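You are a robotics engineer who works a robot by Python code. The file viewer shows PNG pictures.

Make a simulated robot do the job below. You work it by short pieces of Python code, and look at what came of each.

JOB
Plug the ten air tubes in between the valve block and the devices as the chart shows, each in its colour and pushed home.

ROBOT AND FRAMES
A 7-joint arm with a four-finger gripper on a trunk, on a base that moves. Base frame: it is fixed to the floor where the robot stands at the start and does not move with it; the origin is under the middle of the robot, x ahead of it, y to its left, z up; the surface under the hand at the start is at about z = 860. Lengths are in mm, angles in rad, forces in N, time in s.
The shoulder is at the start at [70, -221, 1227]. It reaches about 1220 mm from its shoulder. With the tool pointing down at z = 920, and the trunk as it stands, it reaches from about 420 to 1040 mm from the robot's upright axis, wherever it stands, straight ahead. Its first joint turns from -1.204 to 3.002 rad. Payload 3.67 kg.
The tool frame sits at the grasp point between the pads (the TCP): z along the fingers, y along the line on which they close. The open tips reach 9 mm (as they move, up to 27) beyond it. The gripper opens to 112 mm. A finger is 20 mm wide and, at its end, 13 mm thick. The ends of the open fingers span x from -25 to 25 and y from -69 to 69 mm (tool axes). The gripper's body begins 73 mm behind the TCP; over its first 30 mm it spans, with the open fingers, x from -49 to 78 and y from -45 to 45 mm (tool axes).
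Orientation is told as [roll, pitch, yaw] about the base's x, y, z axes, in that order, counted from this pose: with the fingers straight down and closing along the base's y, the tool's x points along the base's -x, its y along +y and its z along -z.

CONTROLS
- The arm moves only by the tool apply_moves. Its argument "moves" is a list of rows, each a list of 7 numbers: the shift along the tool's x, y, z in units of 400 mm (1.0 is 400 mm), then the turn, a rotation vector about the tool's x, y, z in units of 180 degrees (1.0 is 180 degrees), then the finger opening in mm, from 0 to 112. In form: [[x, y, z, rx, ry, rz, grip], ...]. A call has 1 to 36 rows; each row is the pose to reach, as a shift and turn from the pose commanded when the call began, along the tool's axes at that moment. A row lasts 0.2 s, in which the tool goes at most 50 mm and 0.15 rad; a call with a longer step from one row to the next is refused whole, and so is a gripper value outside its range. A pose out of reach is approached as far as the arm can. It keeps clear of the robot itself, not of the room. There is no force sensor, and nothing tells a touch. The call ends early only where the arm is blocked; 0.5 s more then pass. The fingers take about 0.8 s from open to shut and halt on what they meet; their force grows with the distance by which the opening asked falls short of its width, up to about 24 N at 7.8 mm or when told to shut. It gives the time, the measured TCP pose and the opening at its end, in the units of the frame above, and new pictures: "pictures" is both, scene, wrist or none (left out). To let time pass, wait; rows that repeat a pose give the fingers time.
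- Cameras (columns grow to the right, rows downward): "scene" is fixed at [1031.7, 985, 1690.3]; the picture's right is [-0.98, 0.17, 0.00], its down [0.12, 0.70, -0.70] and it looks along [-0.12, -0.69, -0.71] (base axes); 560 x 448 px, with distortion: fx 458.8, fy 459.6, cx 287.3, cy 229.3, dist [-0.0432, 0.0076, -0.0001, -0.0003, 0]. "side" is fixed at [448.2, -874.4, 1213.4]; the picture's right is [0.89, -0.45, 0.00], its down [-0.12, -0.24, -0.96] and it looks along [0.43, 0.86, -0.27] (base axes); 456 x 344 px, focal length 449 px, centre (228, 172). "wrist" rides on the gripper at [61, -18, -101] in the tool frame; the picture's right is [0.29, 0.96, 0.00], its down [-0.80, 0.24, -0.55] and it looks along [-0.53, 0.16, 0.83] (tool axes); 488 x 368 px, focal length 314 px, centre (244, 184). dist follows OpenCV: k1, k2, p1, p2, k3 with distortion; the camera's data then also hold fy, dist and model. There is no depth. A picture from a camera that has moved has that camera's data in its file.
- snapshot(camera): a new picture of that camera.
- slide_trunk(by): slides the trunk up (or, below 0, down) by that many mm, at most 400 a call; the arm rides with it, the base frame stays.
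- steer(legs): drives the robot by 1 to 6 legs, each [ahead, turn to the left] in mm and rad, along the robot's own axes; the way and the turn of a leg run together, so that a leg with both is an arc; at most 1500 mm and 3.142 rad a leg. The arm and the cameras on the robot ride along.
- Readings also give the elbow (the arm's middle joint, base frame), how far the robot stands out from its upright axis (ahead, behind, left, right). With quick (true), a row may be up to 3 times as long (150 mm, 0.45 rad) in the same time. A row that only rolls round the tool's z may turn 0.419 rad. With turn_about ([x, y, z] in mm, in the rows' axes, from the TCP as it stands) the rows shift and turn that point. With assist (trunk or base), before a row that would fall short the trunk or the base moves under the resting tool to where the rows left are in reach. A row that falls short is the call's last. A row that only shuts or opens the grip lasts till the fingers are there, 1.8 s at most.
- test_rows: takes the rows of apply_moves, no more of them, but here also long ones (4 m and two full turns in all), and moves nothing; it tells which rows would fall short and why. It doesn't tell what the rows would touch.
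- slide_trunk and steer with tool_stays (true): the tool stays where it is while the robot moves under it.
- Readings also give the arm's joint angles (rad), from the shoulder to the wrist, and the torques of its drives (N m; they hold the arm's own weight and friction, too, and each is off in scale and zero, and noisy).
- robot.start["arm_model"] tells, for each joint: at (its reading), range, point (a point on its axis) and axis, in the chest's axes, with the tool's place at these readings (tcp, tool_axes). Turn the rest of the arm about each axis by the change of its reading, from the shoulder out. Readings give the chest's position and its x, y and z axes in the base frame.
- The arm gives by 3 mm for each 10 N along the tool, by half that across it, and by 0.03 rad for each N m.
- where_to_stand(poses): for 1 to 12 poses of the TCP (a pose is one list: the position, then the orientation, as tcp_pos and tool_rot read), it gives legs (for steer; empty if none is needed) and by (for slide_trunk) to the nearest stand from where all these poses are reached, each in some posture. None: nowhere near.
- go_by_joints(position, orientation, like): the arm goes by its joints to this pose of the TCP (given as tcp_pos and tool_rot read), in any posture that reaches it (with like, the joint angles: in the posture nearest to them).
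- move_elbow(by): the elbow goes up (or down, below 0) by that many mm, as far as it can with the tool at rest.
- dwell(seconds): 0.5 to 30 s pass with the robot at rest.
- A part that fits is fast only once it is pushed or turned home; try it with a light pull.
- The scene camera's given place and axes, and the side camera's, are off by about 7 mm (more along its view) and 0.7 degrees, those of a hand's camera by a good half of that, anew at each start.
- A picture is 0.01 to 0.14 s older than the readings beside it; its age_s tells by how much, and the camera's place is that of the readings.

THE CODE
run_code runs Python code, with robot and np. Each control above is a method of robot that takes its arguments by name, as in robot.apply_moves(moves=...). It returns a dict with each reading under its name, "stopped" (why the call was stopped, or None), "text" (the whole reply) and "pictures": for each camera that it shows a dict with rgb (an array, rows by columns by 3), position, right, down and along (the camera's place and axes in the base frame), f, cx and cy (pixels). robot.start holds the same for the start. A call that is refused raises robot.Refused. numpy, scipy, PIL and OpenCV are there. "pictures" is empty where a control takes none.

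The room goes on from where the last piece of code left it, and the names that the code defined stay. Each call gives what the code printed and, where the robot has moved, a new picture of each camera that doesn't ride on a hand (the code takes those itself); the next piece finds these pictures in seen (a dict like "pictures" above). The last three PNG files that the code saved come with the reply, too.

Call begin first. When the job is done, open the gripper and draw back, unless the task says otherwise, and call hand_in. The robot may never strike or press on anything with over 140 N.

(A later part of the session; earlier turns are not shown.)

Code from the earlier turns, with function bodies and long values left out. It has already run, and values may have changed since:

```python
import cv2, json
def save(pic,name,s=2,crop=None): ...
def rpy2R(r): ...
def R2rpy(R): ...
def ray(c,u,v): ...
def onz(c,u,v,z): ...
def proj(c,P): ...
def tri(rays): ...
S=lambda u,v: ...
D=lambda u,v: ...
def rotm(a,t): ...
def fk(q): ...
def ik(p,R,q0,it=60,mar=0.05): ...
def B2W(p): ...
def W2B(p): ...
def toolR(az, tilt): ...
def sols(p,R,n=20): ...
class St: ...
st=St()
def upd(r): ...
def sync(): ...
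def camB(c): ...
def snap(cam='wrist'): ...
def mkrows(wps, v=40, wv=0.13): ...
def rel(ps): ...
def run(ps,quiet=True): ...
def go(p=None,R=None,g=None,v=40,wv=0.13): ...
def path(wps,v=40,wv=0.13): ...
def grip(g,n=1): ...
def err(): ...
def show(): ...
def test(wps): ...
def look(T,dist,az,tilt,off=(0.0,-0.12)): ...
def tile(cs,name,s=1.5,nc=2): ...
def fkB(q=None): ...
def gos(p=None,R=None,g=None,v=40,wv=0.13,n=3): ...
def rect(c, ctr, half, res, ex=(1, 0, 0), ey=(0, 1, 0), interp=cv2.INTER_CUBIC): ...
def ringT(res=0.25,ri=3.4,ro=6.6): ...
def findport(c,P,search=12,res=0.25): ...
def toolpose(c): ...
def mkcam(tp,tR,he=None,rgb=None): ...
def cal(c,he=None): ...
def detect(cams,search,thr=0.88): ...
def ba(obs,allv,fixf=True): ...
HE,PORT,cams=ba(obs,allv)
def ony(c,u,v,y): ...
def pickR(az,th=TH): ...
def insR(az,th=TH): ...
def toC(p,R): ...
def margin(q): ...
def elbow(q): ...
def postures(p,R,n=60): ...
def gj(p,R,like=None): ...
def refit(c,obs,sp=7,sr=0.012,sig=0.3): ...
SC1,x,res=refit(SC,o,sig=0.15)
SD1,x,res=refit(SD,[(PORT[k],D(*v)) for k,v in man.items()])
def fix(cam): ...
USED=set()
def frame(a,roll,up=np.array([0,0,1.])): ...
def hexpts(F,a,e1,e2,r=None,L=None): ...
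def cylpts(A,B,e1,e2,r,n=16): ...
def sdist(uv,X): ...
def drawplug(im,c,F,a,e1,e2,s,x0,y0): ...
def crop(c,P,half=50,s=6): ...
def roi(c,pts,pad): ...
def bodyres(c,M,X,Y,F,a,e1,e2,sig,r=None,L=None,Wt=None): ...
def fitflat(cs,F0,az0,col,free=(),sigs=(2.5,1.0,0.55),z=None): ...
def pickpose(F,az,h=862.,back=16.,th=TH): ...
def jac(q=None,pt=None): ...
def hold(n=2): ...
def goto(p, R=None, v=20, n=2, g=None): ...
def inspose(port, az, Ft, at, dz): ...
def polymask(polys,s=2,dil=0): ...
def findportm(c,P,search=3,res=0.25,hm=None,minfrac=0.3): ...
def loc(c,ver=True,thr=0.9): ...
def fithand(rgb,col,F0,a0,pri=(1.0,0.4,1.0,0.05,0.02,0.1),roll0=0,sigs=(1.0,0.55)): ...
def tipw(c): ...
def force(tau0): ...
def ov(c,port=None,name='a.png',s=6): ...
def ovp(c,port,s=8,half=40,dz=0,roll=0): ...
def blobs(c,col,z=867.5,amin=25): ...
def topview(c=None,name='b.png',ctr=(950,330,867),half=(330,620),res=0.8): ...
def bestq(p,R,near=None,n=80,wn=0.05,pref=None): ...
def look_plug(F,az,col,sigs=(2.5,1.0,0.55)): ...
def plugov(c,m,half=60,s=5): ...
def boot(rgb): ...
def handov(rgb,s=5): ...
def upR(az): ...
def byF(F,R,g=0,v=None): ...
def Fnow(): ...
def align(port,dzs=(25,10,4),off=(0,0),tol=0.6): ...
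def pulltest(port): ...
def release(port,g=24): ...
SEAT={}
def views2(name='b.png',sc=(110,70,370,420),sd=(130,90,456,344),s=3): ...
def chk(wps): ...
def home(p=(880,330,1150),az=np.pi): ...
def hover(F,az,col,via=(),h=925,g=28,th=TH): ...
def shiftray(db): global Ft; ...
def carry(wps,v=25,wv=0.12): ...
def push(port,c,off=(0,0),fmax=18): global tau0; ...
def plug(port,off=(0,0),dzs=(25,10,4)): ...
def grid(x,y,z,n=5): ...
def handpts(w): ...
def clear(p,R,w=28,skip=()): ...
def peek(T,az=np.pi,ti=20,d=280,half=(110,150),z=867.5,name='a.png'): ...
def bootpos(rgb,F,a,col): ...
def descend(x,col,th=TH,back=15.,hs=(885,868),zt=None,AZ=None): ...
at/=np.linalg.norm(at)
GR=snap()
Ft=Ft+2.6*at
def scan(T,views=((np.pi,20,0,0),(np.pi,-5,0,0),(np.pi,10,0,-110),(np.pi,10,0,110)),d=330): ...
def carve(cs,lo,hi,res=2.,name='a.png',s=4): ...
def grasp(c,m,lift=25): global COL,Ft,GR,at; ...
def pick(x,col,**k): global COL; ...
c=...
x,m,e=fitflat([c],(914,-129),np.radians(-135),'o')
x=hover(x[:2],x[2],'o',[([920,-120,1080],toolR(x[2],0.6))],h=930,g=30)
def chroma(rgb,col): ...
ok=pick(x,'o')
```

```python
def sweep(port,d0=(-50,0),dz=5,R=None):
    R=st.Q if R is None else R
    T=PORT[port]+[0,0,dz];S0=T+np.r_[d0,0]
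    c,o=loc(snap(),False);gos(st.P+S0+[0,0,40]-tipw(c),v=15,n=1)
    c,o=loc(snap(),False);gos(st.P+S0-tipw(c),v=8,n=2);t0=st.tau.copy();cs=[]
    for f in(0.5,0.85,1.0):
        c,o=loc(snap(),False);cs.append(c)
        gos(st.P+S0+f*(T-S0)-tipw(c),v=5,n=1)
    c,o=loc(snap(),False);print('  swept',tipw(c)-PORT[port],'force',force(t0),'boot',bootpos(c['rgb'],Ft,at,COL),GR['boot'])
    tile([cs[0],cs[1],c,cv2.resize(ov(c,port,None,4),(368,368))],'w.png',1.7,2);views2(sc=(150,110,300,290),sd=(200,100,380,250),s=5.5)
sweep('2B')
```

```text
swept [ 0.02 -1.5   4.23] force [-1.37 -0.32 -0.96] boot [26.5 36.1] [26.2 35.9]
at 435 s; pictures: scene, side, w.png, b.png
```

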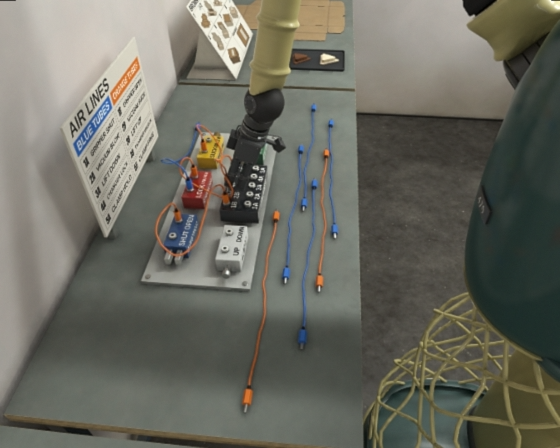

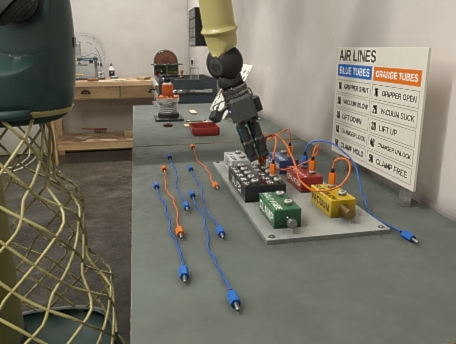

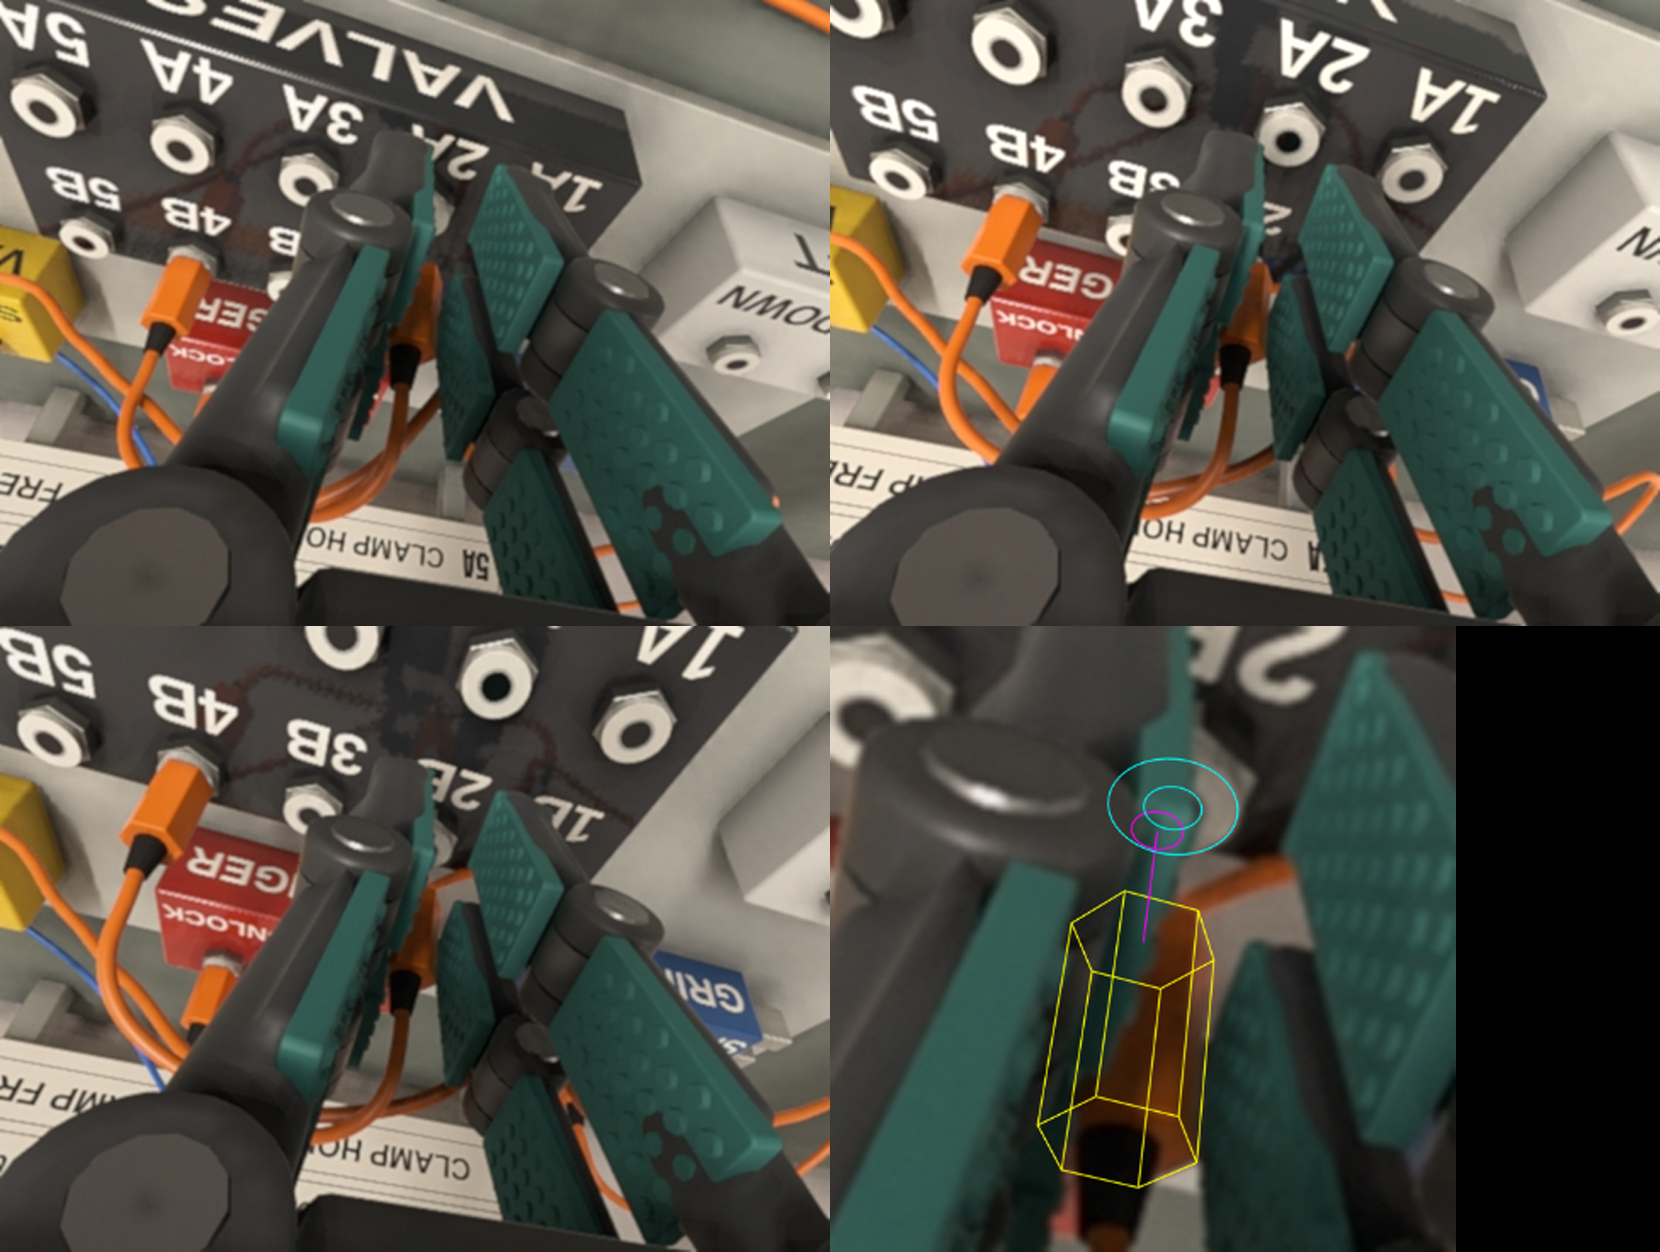

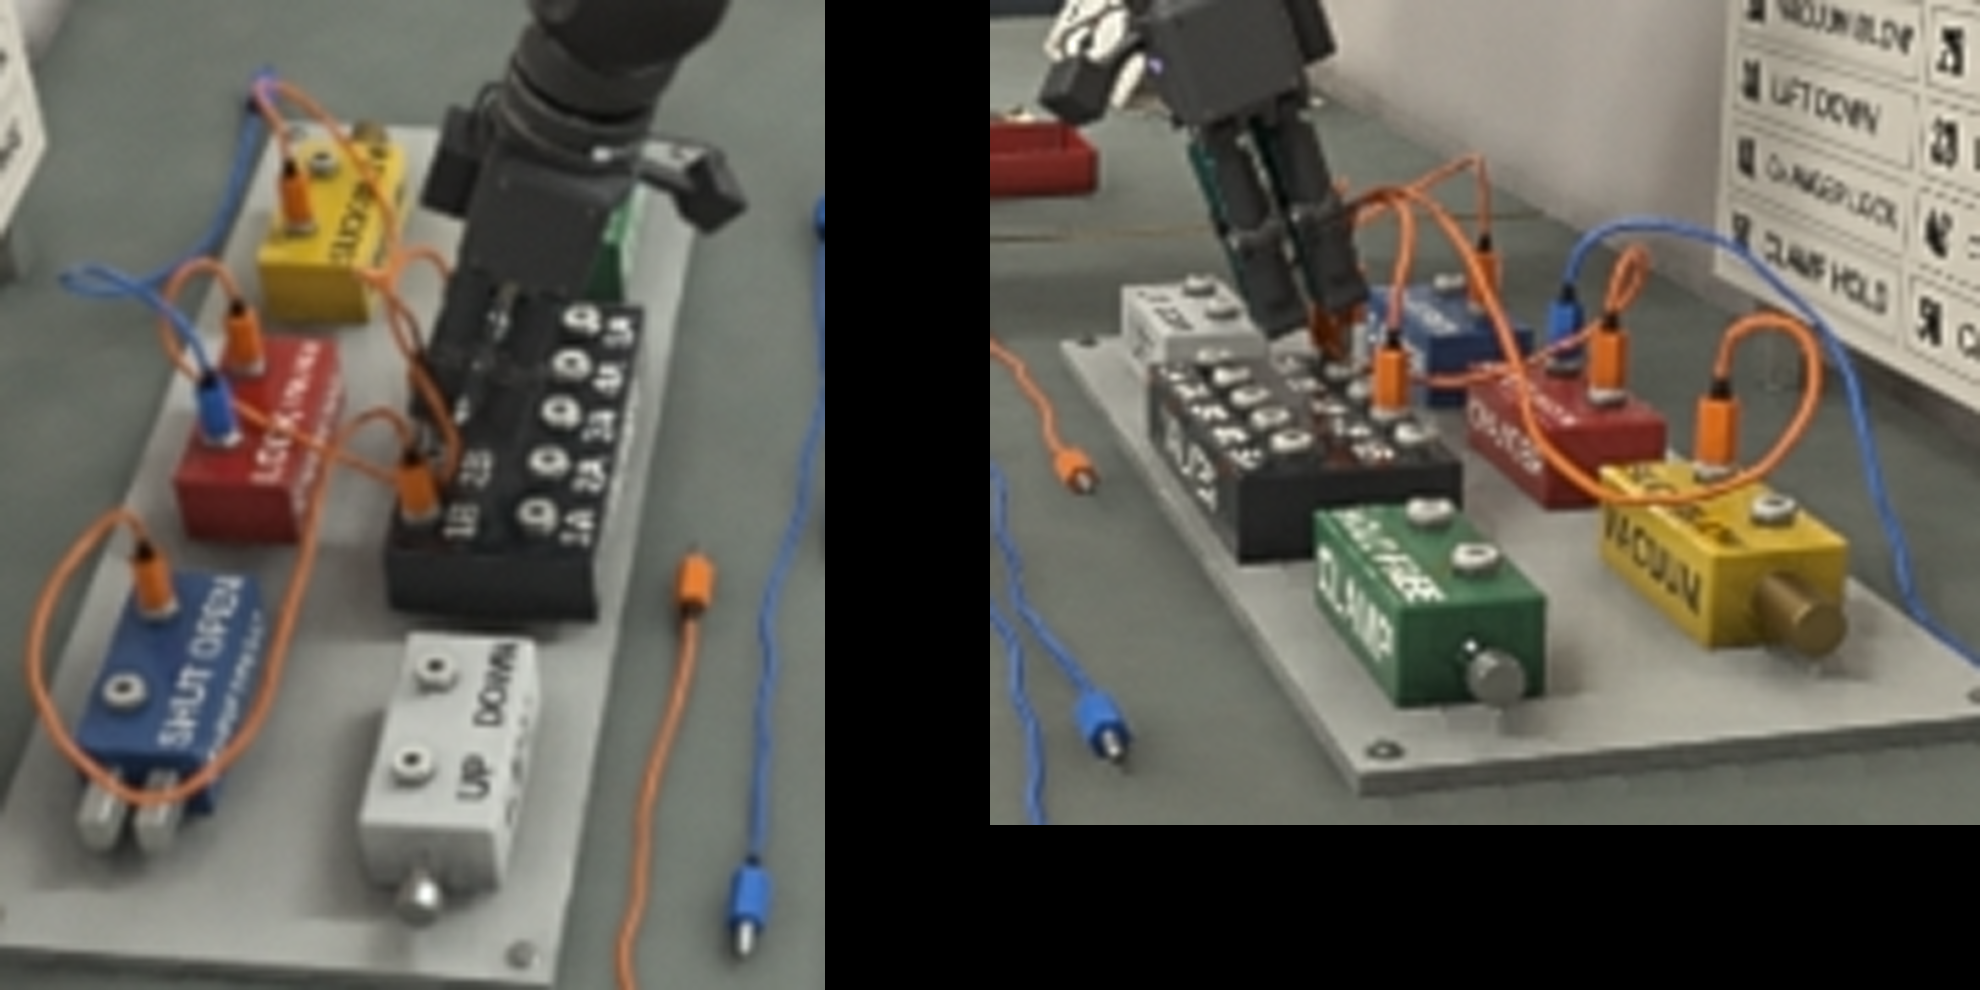

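```python
def release(port,g=21):
    grip(g);c1=loc(snap(),False)[0];USED.add(port);SEAT[port]=c1
    gos(st.P-st.Q[:,2]*30+[0,0,6],v=10,n=0);return c1
ok=plug('2B',dzs=(4,));print(ok)
if ok:
    c=snap();go(st.P+[-30,0,30],v=15);c2=snap();go(st.P+[-20,0,80],v=25);gos(*look([1000,270,918],330,np.pi,15),g=112);save(snap(),'w.png',2.5);views2(sc=(150,110,300,290),sd=(200,100,380,250),s=5.5)
```

```text
aligned [ 0.32 -0.01  3.84] ports seen 5 axis [-0.  0. -1.]
  push 2.5:-1 0.9:0 -1.7:-1 -4.1:-1 -5.3:1 -6.3:1 -8.4:3 -9.7:2 -10.9:4 -11.7:4 -12.5:6 -13.2:8 -17.2:8 -17.2:10 -17.2:16 end [  0.73  -0.07 -17.2 ] [-1.11 -1.75 15.93]
  pull -17.3:8 -17.3:2 -17.3:-3 -17.2:-4 -17.2:-6 end [  0.05  -0.14 -17.19] HOLDS
True
at 455 s; pictures: scene, side, a.png, w.png, b.png
```

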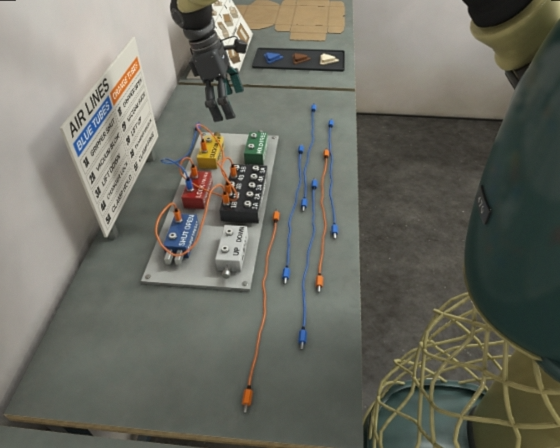

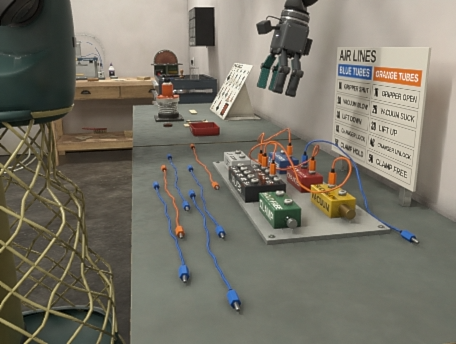

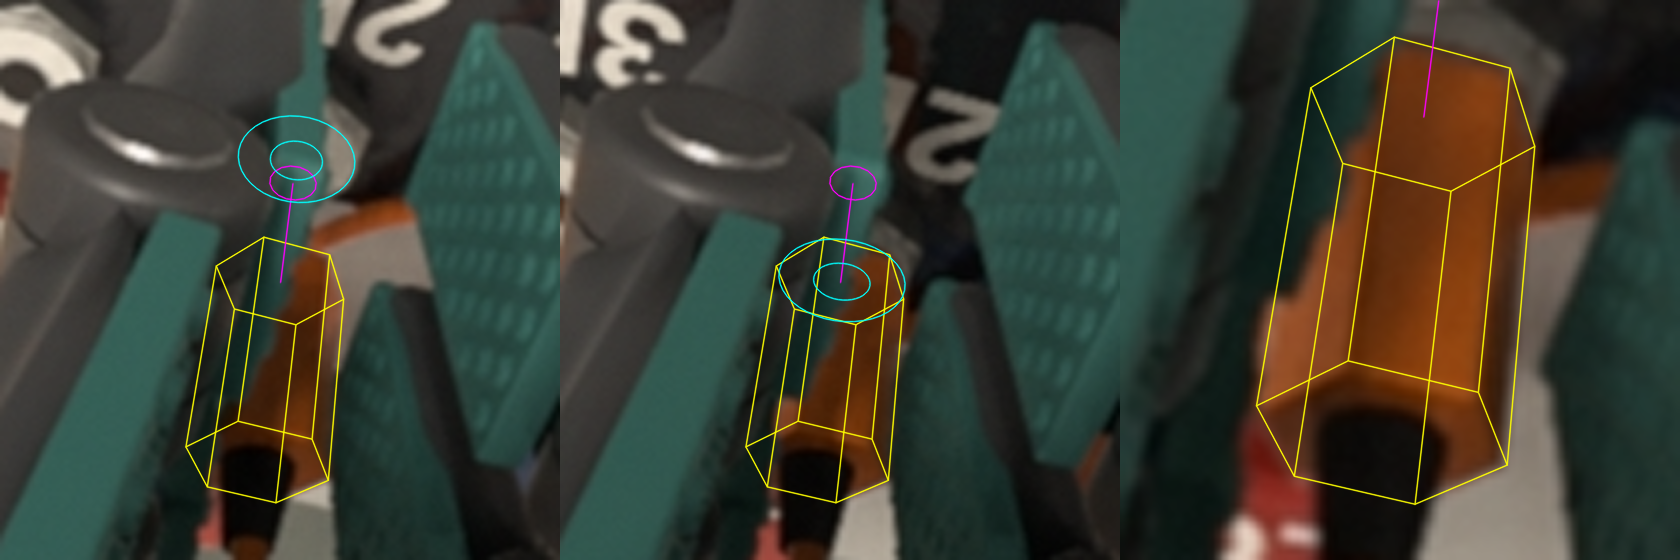

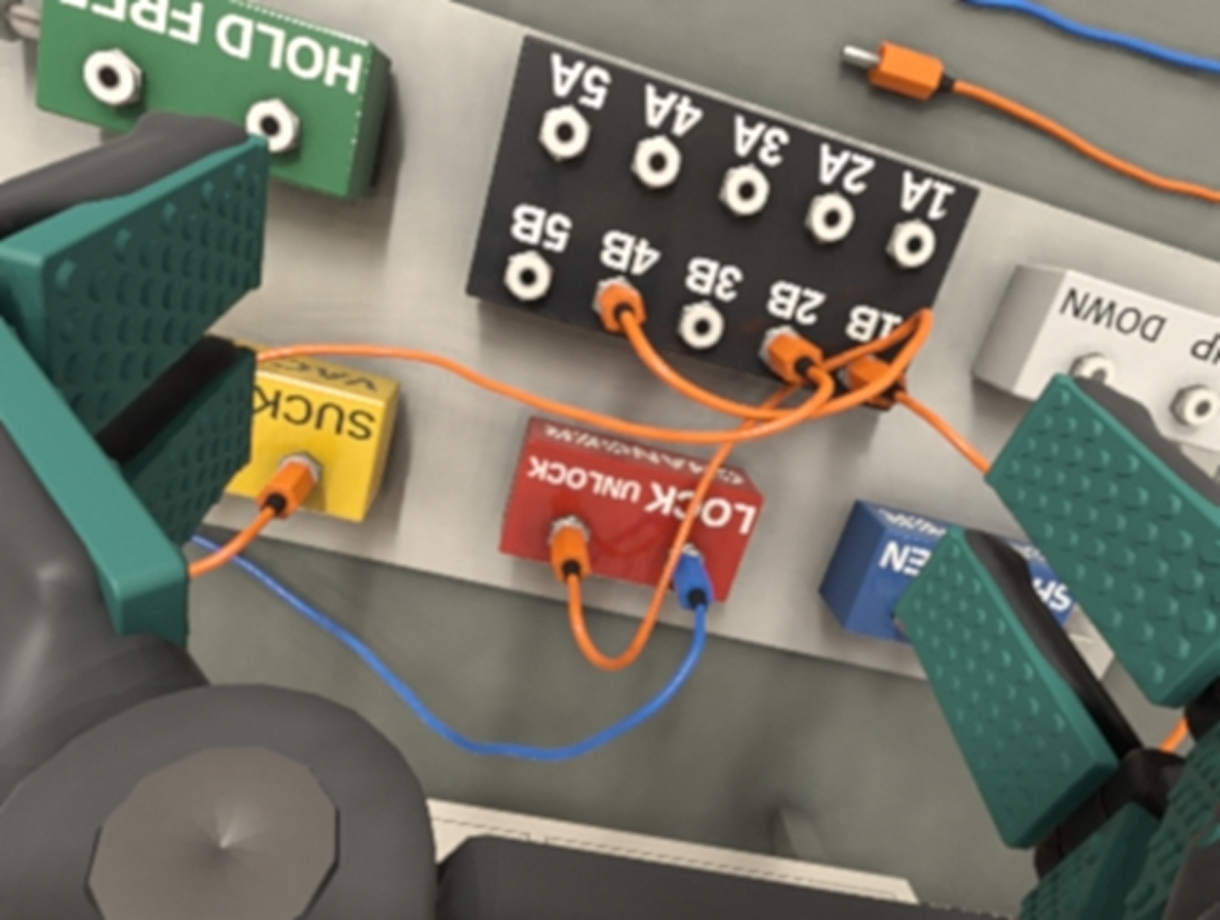

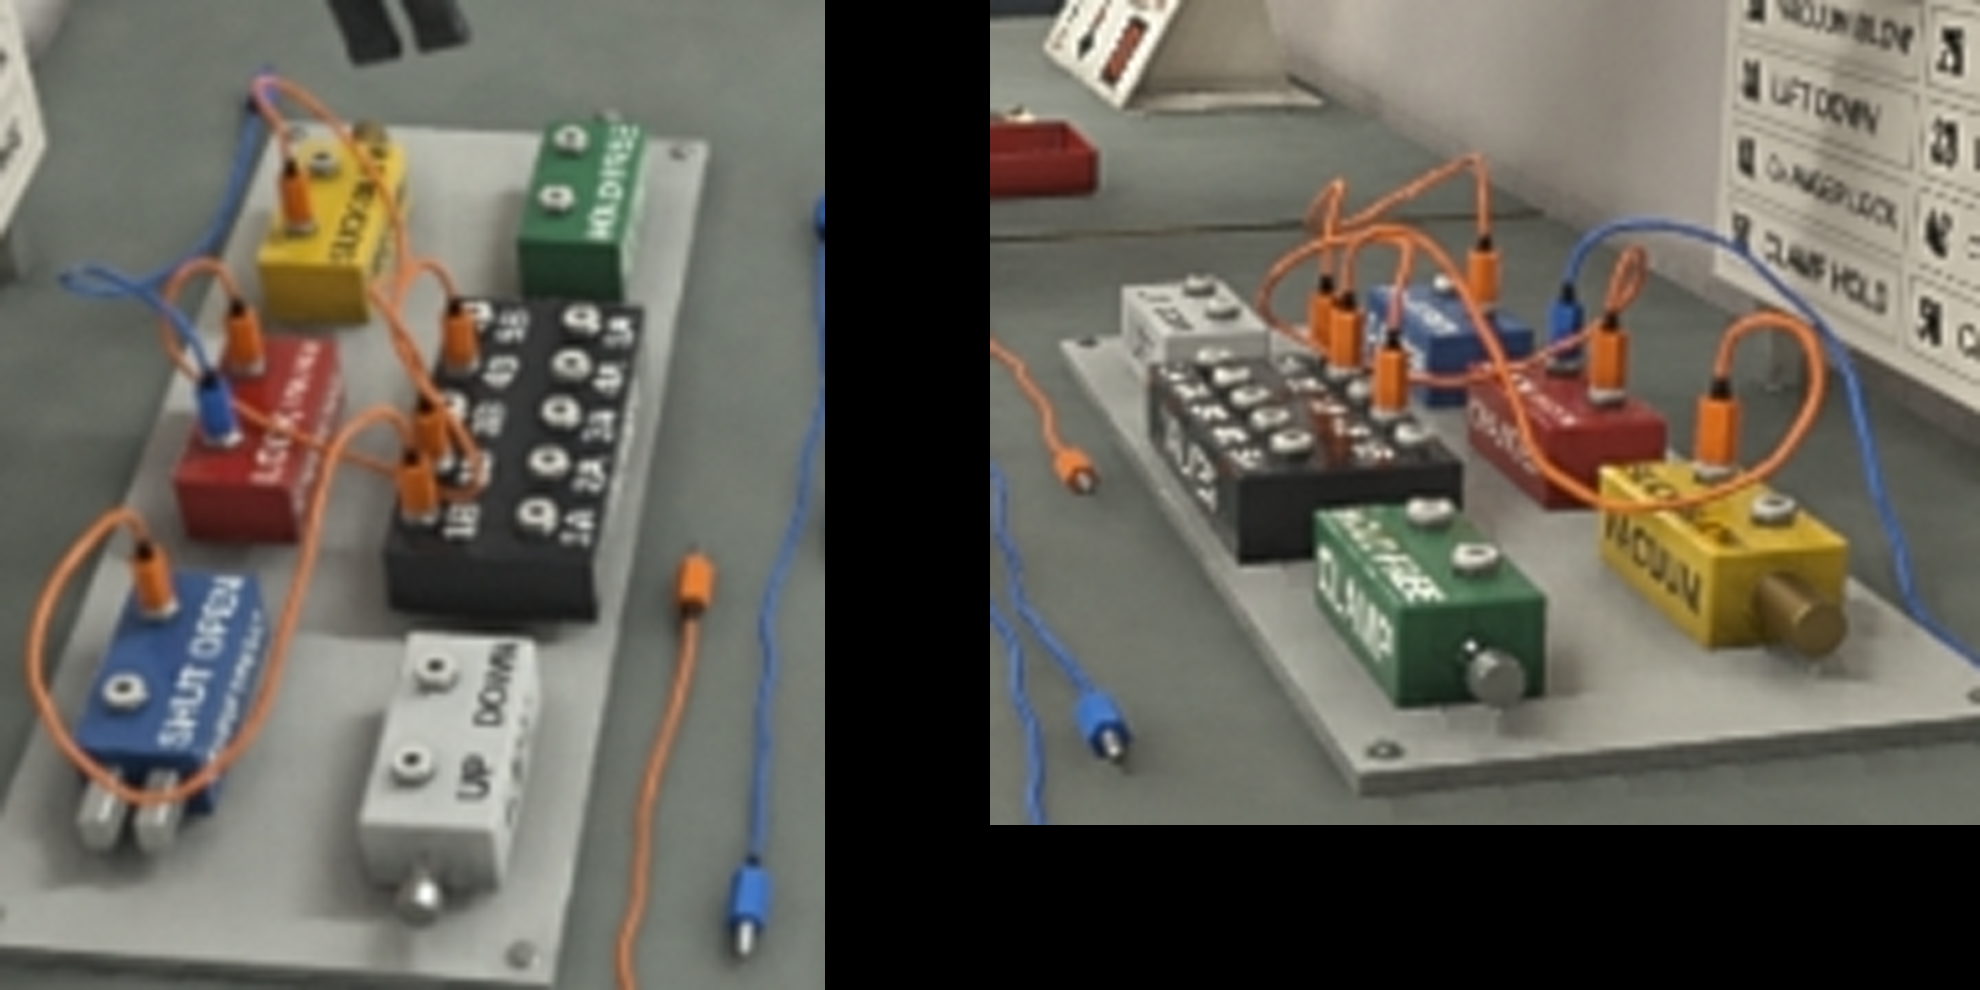

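```python
home((850,500,1150));grip(28)
x=hover(np.array([759,718.]),np.pi/2,'b',[([860,620,1100],toolR(np.pi/2,0.5)),([820,680,990],pickR(np.pi/2))],h=915)
```

```text
t 464.0 p [759.2  684.48 947.9 ] err [ 0.2  -4.05  1.03] [ 2.27 -0.34 -2.34] w 28.0 q [ 1.67  0.77  0.64  2.25  1.25 -0.35 -0.21]
  elbow [ 761.82  116.74 1343.87]
  hover fit [760.47 719.51   1.57] e 0.08
at 464 s; pictures: scene, side, w.png
```

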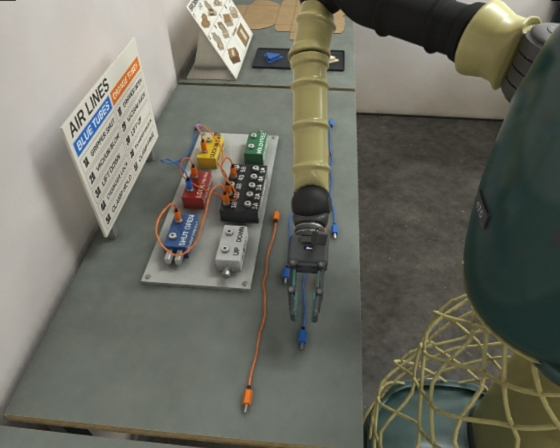

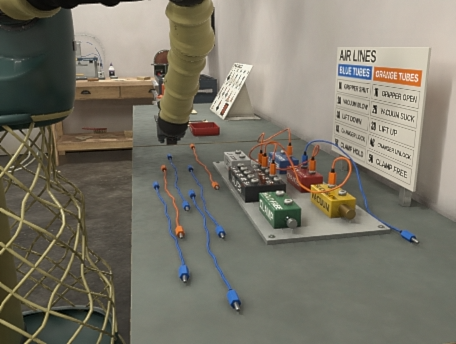

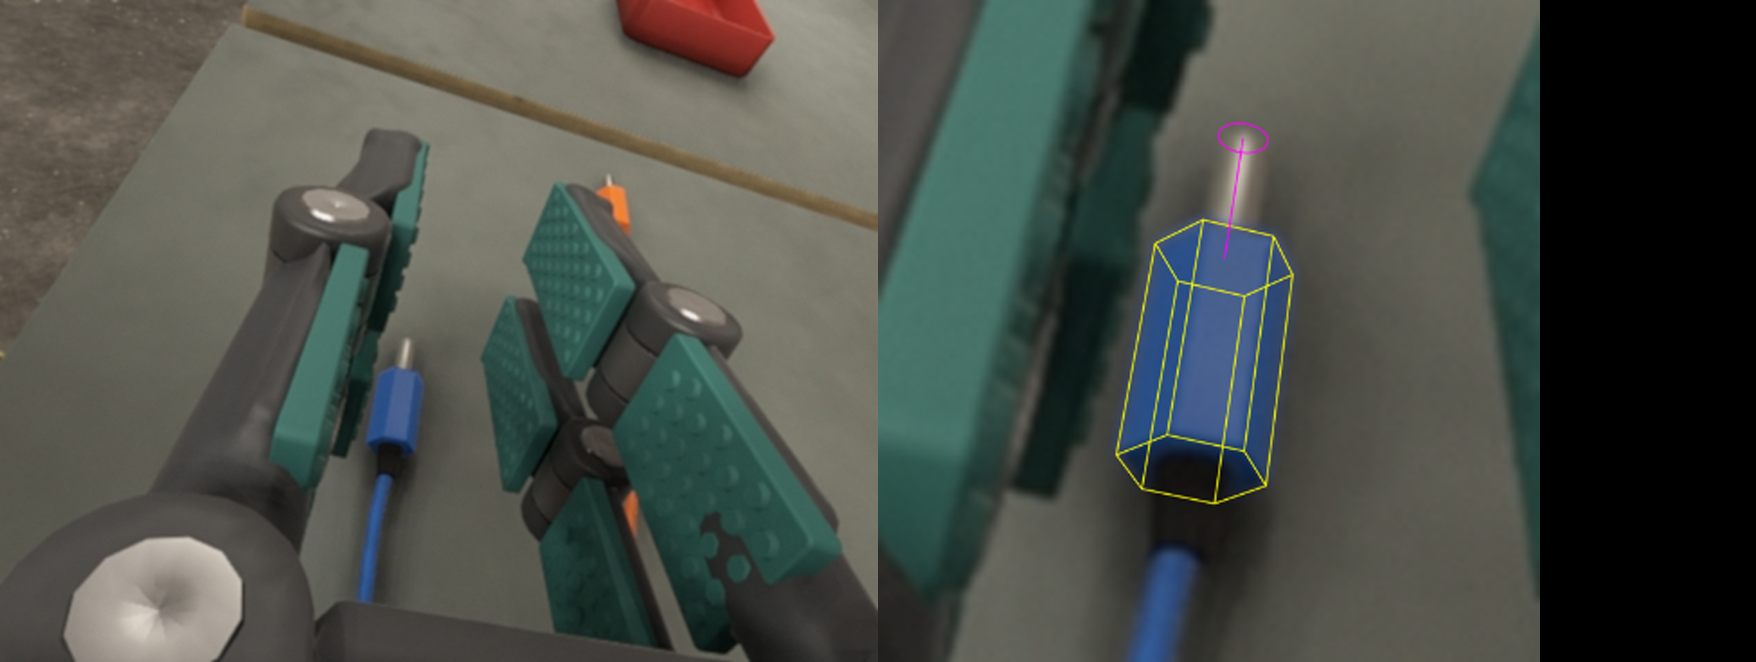

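```python
ok=pick(x,'b')
if ok:
    A=np.pi/2
    wps=[byF([790,660,990],toolR(A,1.1)),byF([800,540,1140],toolR(A,0.9)),byF([800,410,1260],toolR(A,0.8)),byF([790,310,1340],toolR(A,0.7)),byF([800,310,1420],toolR(A,0.7)),byF([850,650,1420],toolR(2.2,0.4)),byF([1030,830,1380],toolR(np.pi,0.1))]
    if chk(wps): path(wps,v=25);hold(8);show();print(elbow(st.q));views2(sc=(0,0,370,448),sd=(130,0,456,344),s=2.5)
```

```text
clearance [('plate', 79.6), ('lift', 105.0), ('valve', 122.4)]
  h 885 [759.92 718.77   1.57] e 0.09 in tool [-36.37  -0.54  42.06]
  h 868 [760.32 719.59   1.57] e 0.06 in tool [-20.17   0.9   38.71]
  low K 861.4/861.7 [760.64 719.06   1.57] e 0.07 in tool [-14.82   0.48  35.6 ] dt [0.03 0.04]
  low K 862.4/862.4 [760.18 719.23   1.57] e 0.07 in tool [-15.19   0.02  36.64] dt [-0.1  -0.15]
  Ft [-15.19   0.    36.64] [0.34 0.01 0.94] width 16.0 boot before/after [25.8 35.7] [25.1 35.1]
TEST: would fall short: row 9, 10, 11, 12, 13 (row 9: the arm would meet the robot's body; short by 99.0 mm and 0.192 rad; another posture of the arm reaches the last pose; with assist the robot looks for a place from which the rows are in reach)
at 470 s; pictures: scene, side, a.png
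```

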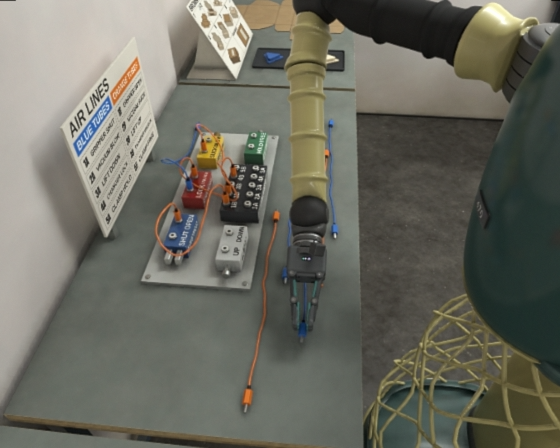

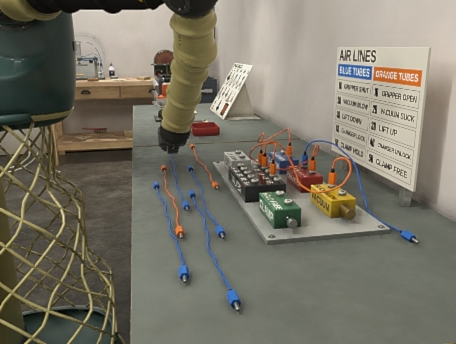

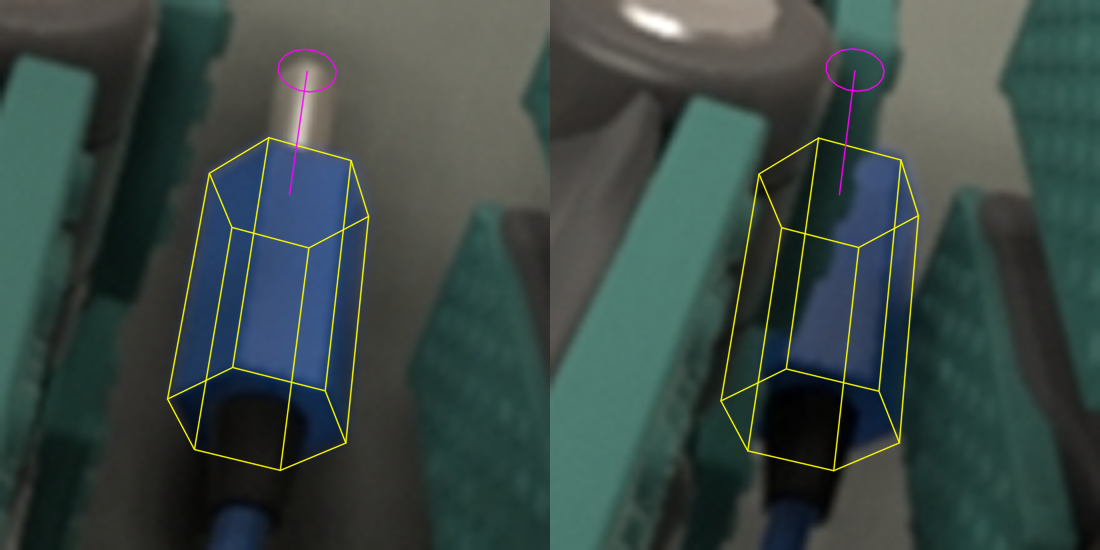

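```python
if chk(wps[:5]): path(wps[:5],v=25);hold(3);show();print(elbow(st.q))
for nm,w2 in dict(a=[byF([850,400,1420],toolR(2.4,0.0)),byF([880,650,1400],toolR(np.pi,-0.2)),byF([1030,830,1380],toolR(np.pi,-0.2))],
 b=[byF([900,450,1440],toolR(A,0.5)),byF([950,650,1430],toolR(2.2,0.2)),byF([1030,830,1380],toolR(np.pi,-0.1))],
 c=[byF([850,310,1420],toolR(np.pi,-0.3)),byF([860,650,1400],toolR(np.pi,-0.3)),byF([1030,830,1380],toolR(np.pi,-0.3))]).items(): print(nm,chk(w2))
```

```text
t 477.3 p [ 802.03  298.31 1457.5 ] err [ 2.03  0.29 -0.31] [ 2.   -0.76 -0.05] w 16.0 q [ 2.85 -0.14 -0.83  2.    0.73 -1.67  0.53]
[ 540.13  507.37 1825.12]
TEST: would fall short: row 2, 3, 4, 5, 6, 7 (row 2: the arm would meet the robot's body; short by 14.0 mm and 0.122 rad; another posture of the arm reaches the last pose; with assist the robot looks for a place from which the rows are in reach)
a False
TEST: would fall short: row 3 (row 3: the arm would meet the robot's body; short by 20.0 mm and 0.07 rad; another posture of the arm reaches the last pose; with assist the robot looks for a place from which the rows are in reach)
b False
TEST: would fall short: row 4, 5, 6, 7, 8, 9, 10 (row 4: the arm would meet the robot's body; short by 5.0 mm and 0.384 rad; another posture of the arm reaches the last pose; with assist the robot looks for a place from which the rows are in reach)
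c False
at 477 s; pictures: scene, side
```

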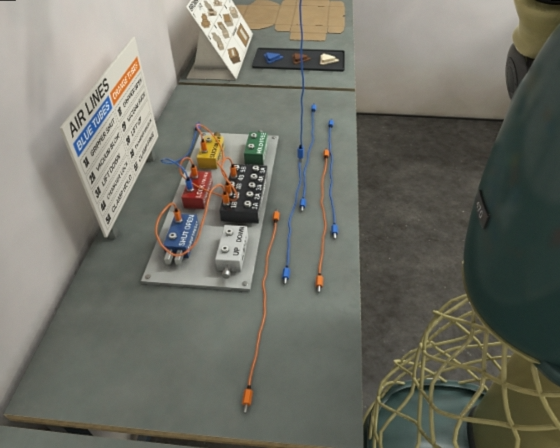

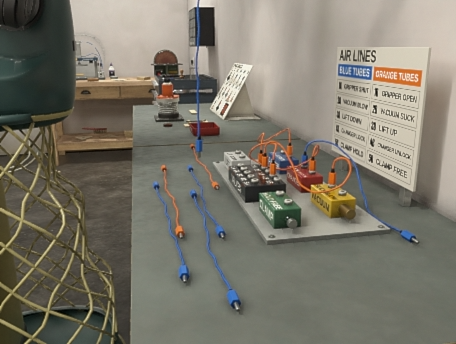

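```python
print(tri([ray(SC1,300.5,152),ray(SD1,199,146)]))
r=robot.move_elbow(by=-120);upd(r);show();print(elbow(st.q),r['stopped'])
W2=dict(a=[byF([850,400,1400],toolR(2.4,0.0)),byF([880,650,1380],toolR(np.pi,-0.2)),byF([1030,830,1360],toolR(np.pi,-0.2))],
 b=[byF([860,450,1400],toolR(A,0.6)),byF([900,650,1390],toolR(A,0.6)),byF([1030,800,1380],toolR(2.2,0.2)),byF([1030,830,1360],toolR(np.pi,-0.1))])
for nm,w2 in W2.items(): print(nm,chk(w2))
```

```text
(array([797.59, 255.47, 998.62]), [0.08629091839847597, 0.08629091839882008])
t 480.9 p [ 803.14  300.68 1456.8 ] err [ 3.14  2.67 -1.01] [ 2.   -0.76 -0.05] w 16.0 q [ 2.73 -0.24 -0.96  2.    0.81 -1.79  0.41]
[ 592.26  555.5  1794.88] None
TEST: would fall short: row 2, 3, 4, 5, 6, 7 (row 2: the arm would meet the robot's body; short by 11.0 mm and 0.105 rad; another posture of the arm reaches the last pose; with assist the robot looks for a place from which the rows are in reach)
a False
TEST: would fall short: row 3, 4, 5, 6, 7, 8, 9 (row 3: the arm would meet the robot's body; short by 47.0 mm and 0.0 rad; another posture of the arm reaches the last pose; with assist the robot looks for a place from which the rows are in reach)
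b False
at 481 s; pictures: scene, side
```

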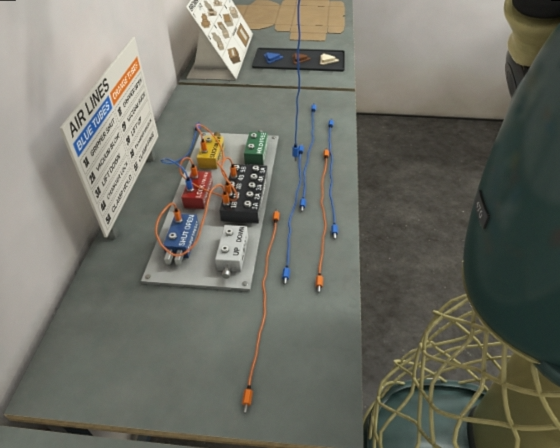

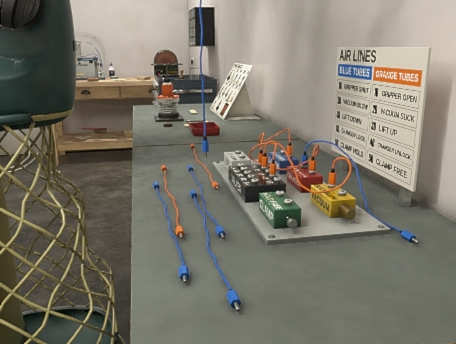

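```python
def selfmotion(p,R,q0,step=0.05,n=80):
    pc,Rc=toC(p,R);out=[]
    for sgn in(1,-1):
        q,ok=ik(pc,Rc,q0);prev=None;L=[]
        for k in range(n):
            pp,RR,pts,axs=fk(q);J=np.r_[np.cross(axs,pp-pts).T/300,axs.T];nv=np.linalg.svd(J)[2][-1]
            if prev is None: nv*=sgn*np.sign(nv[1] if abs(nv[1])>1e-6 else 1)
            elif nv@prev<0: nv=-nv
            prev=nv;q2,ok=ik(pc,Rc,q+step*nv,20,0.02)
            if not ok or np.abs(q2-q).max()<0.2*step: break
            q=q2;L.append(q)
        out.append(L)
    return out[1][::-1]+out[0]
def jpath(q0,q1): return np.array([st.cp+st.cR@fk(q0+(q1-q0)*t)[0] for t in np.linspace(0,1,11)])
L=selfmotion(st.P,st.Q,st.q)
for q in L[::4]: print(q,elbow(q),np.linalg.norm(jpath(st.q,q)-st.p,axis=1).max().round())
```

```text
[ 2.51 -0.35 -1.21  1.99  0.89 -1.99  0.23] [ 674.72  608.81 1728.91] 7.0
[ 2.61 -0.31 -1.1   1.99  0.86 -1.9   0.31] [ 638.45  588.55 1761.04] 4.0
[ 2.71 -0.25 -0.99  1.99  0.81 -1.81  0.39] [ 600.86  562.54 1789.11] 4.0
[ 2.82 -0.17 -0.87  1.99  0.75 -1.71  0.5 ] [ 553.14  522.28 1817.21] 4.0
[ 2.91 -0.09 -0.78  1.99  0.69 -1.63  0.59] [ 515.5   484.51 1833.11] 6.0
at 481 s; pictures: none, as the robot has not moved
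```

```python
p1,R1,_=byF([880,700,1360],toolR(np.radians(150),0.1))
S_=sols(*toC(p1,R1),60);S_=[q for q in S_ if abs(q[4]-st.q[4])<1.6]
S_.sort(key=lambda q:q[1])
for q in S_:
    P=jpath(st.q,q);print(q,elbow(q),'Umax before V=620',P[P[:,1]<620,0].max().round(),'zmin',P[:,2].min().round(),'Umin',P[:,0].min().round())
```

```text
[ 2.83  0.14  0.61  1.91 -0.22 -1.1   1.2 ] [ 554.74  411.78 1817.9 ] Umax before V=620 871.0 zmin 1330.0 Umin 802.0
[ 2.72  0.28  0.78  1.91 -0.43 -1.17  1.4 ] [ 602.34  345.85 1784.96] Umax before V=620 863.0 zmin 1303.0 Umin 802.0
[ 1.69  0.45  2.03  1.91  1.96  1.96 -1.03] [ 846.29  264.94 1405.68] Umax before V=620 1009.0 zmin 1037.0 Umin 802.0
[ 1.69  0.45  2.03  1.91  1.96  1.96 -1.03] [ 846.23  264.86 1405.86] Umax before V=620 1009.0 zmin 1037.0 Umin 802.0
[ 1.69  0.46  2.03  1.91  1.96  1.96 -1.03] [ 846.21  264.84 1405.91] Umax before V=620 1009.0 zmin 1037.0 Umin 802.0
[ 1.69  0.46  2.03  1.91  1.96  1.96 -1.03] [ 846.21  264.83 1405.91] Umax before V=620 1009.0 zmin 1037.0 Umin 802.0
[ 2.34  0.5   1.26  1.91  2.32  1.43 -1.36] [ 719.58  245.47 1652.99] Umax before V=620 1106.0 zmin 1195.0 Umin 802.0
at 481 s; pictures: none, as the robot has not moved
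```

```python
p1,R1,_=byF([900,700,1420],toolR(np.radians(150),0.1))
q,ok=ik(*toC(p1,R1),np.array([2.83,0.14,0.61,1.91,-0.22,-1.1,1.2]));P=jpath(st.q,q);print(q,ok,elbow(q));print(P)
if ok and P[:,2].min()>1375:
    gj(p1,R1,q);show();print(elbow(st.q))
    w=[byF([1030,830,1360],toolR(np.pi,-0.1))]
    if chk(w): path(w,v=20);hold(10);show();a,b=views2(sc=(0,0,370,448),sd=(130,0,456,344),s=2.5)
```

```text
[ 2.85  0.14  0.62  1.79 -0.21 -1.24  1.18] True [ 548.69  408.82 1819.87]
[[ 801.61  299.6  1455.97]
 [ 815.15  325.91 1425.  ]
 [ 827.32  355.22 1399.92]
 [ 838.94  387.32 1380.89]
 [ 850.56  422.35 1368.16]
 [ 862.25  460.68 1362.11]
 [ 873.61  502.69 1363.35]
 [ 883.71  548.63 1372.69]
 [ 891.1   598.34 1391.04]
 [ 893.93  651.15 1419.26]
 [ 890.06  705.73 1457.99]]
at 481 s; pictures: none, as the robot has not moved
```

```python
z0=st.cp[2];upd(robot.slide_trunk(by=45));st.P=st.P+[0,0,45];print(st.cp,st.p)
p1=p1+[0,0,45];q,ok=ik(*toC(p1,R1),q);P=jpath(st.q,q);print(P[:,2].min())
if ok and P[:,2].min()>1395:
    gj(p1,R1,q);show();print(elbow(st.q))
    w=[byF([1030,830,1360],toolR(np.pi,-0.1))]
    if chk(w): path(w,v=20);hold(10);show();a,b=views2(sc=(0,0,370,448),sd=(130,0,456,344),s=2.5)
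```

```text
[ 299.19  682.32 1379.  ] [ 801.28  298.   1502.4 ]
1407.6040441135813
t 488.8 p [ 891.26  706.16 1504.3 ] err [1.18 0.43 1.33] [-3.45  1.99 -1.2 ] w 16.0 q [ 2.84  0.15  0.63  1.79 -0.22 -1.24  1.2 ]
[ 552.73  406.01 1865.05]
t 494.8 p [1010.78  829.85 1395.8 ] err [-0.45 -0.15  0.86] [-1.99 -1.   -2.4 ] w 16.0 q [ 2.56 -0.05  0.72  1.57 -0.46 -1.04  0.87]
at 495 s; pictures: scene, side, b.png
```

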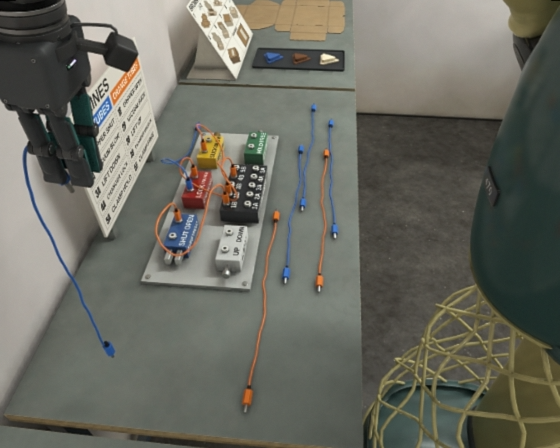

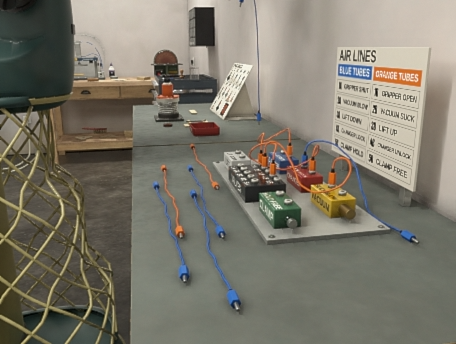

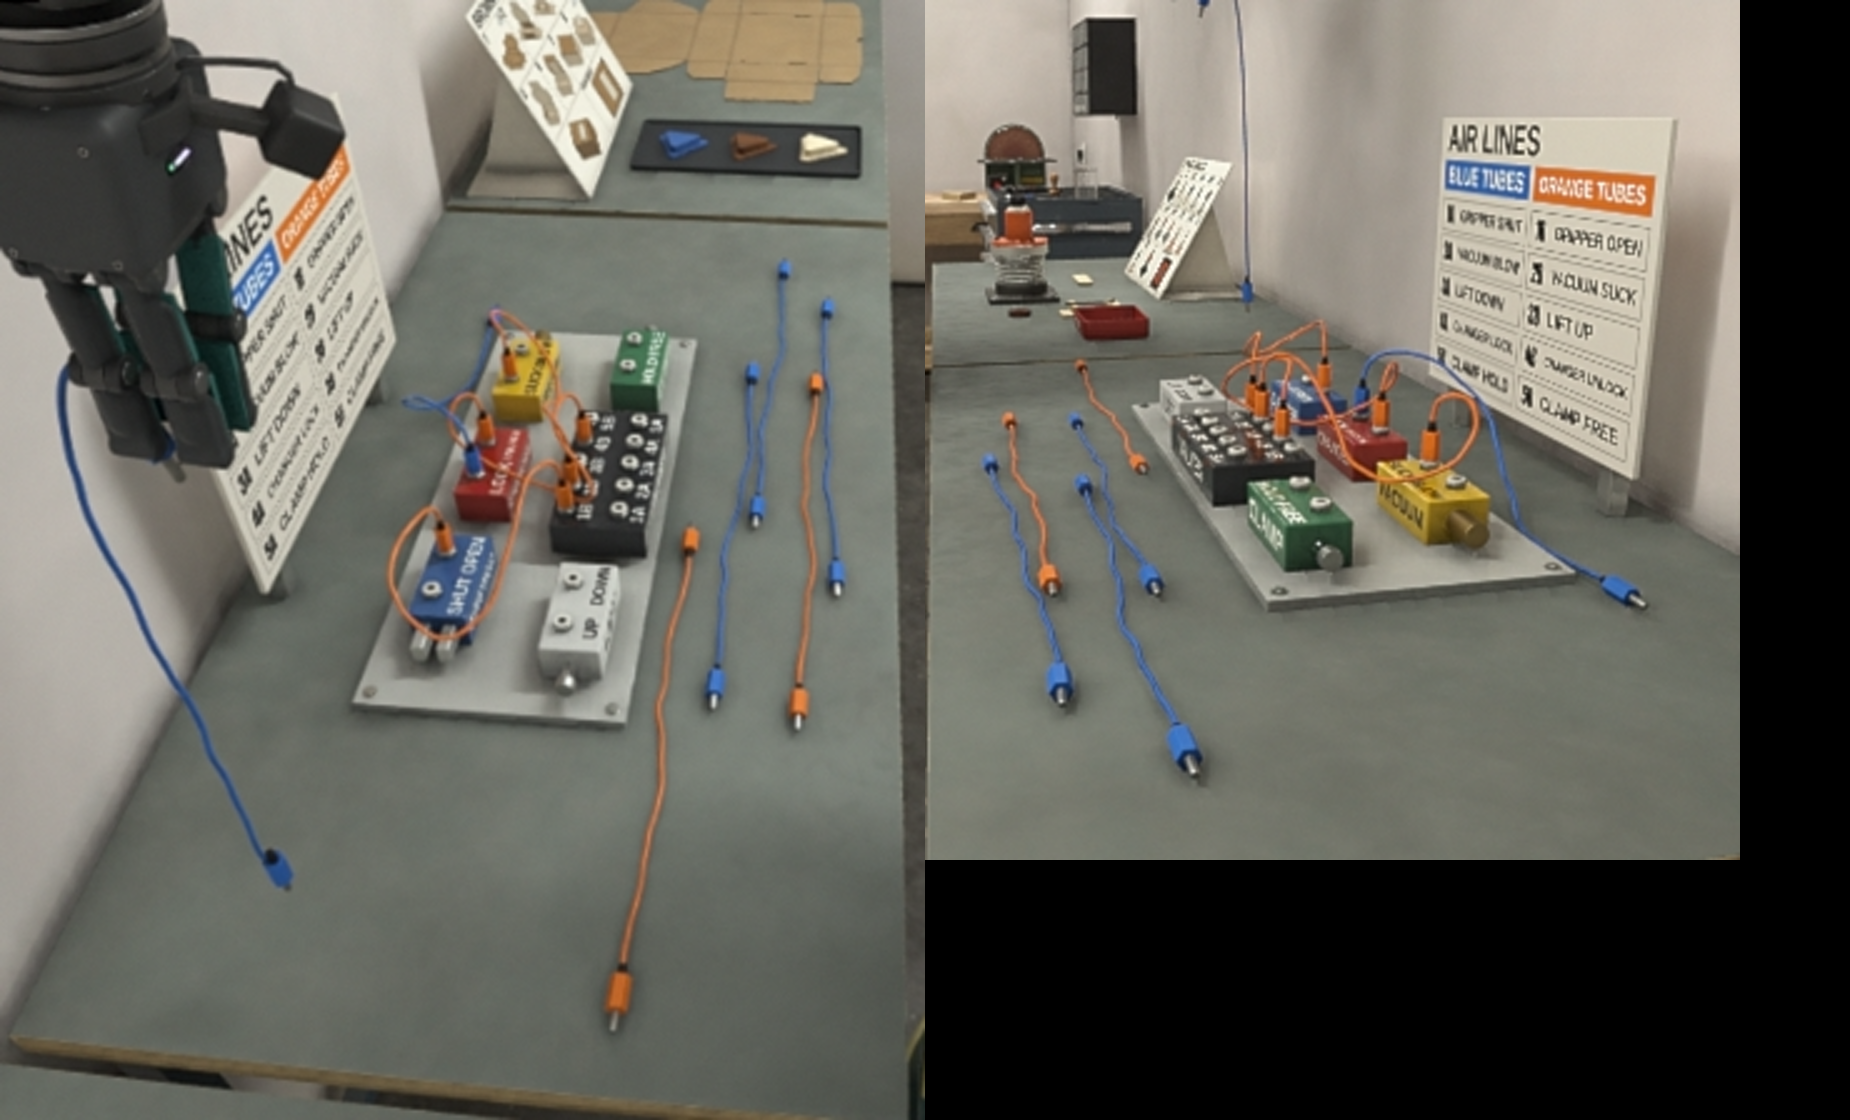

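```python
print(tri([ray(SC1,279/2.5,868/2.5),ray(SD1,130+(1247-925)/2.5,293/2.5)]))
Ft=Ft+0.5*at
R=upR(np.pi)
carry([byF([1030,850,1290],st.Q),byF([1030,790,1240],R),byF([1040,690,1170],R),byF([1055,580,1080],R),byF(PORT['SHUT']+[-8,0,100],R)],v=15)
print(bootpos(snap()['rgb'],Ft,at,'b'))
```

```text
(array([1093.11,  821.01,  970.97]), [1.1363510966398318, 1.1363510966399164])
t 506.3 p [1044.1   494.36 1046.8 ] err [-0.91  0.71 -1.11] [ 0.94  2.51 -1.86] w 16.0 q [ 2.3  -0.07  0.01  1.97 -0.84  0.03  0.91]
  elbow [ 780.    501.37 1699.52]
  loc SHUT(0.1,-0.6|1.0) corr [-0.07  0.55  0.  ] res 0.02
[26.1 35.4]
at 506 s; pictures: scene, side, w.png, b.png
```

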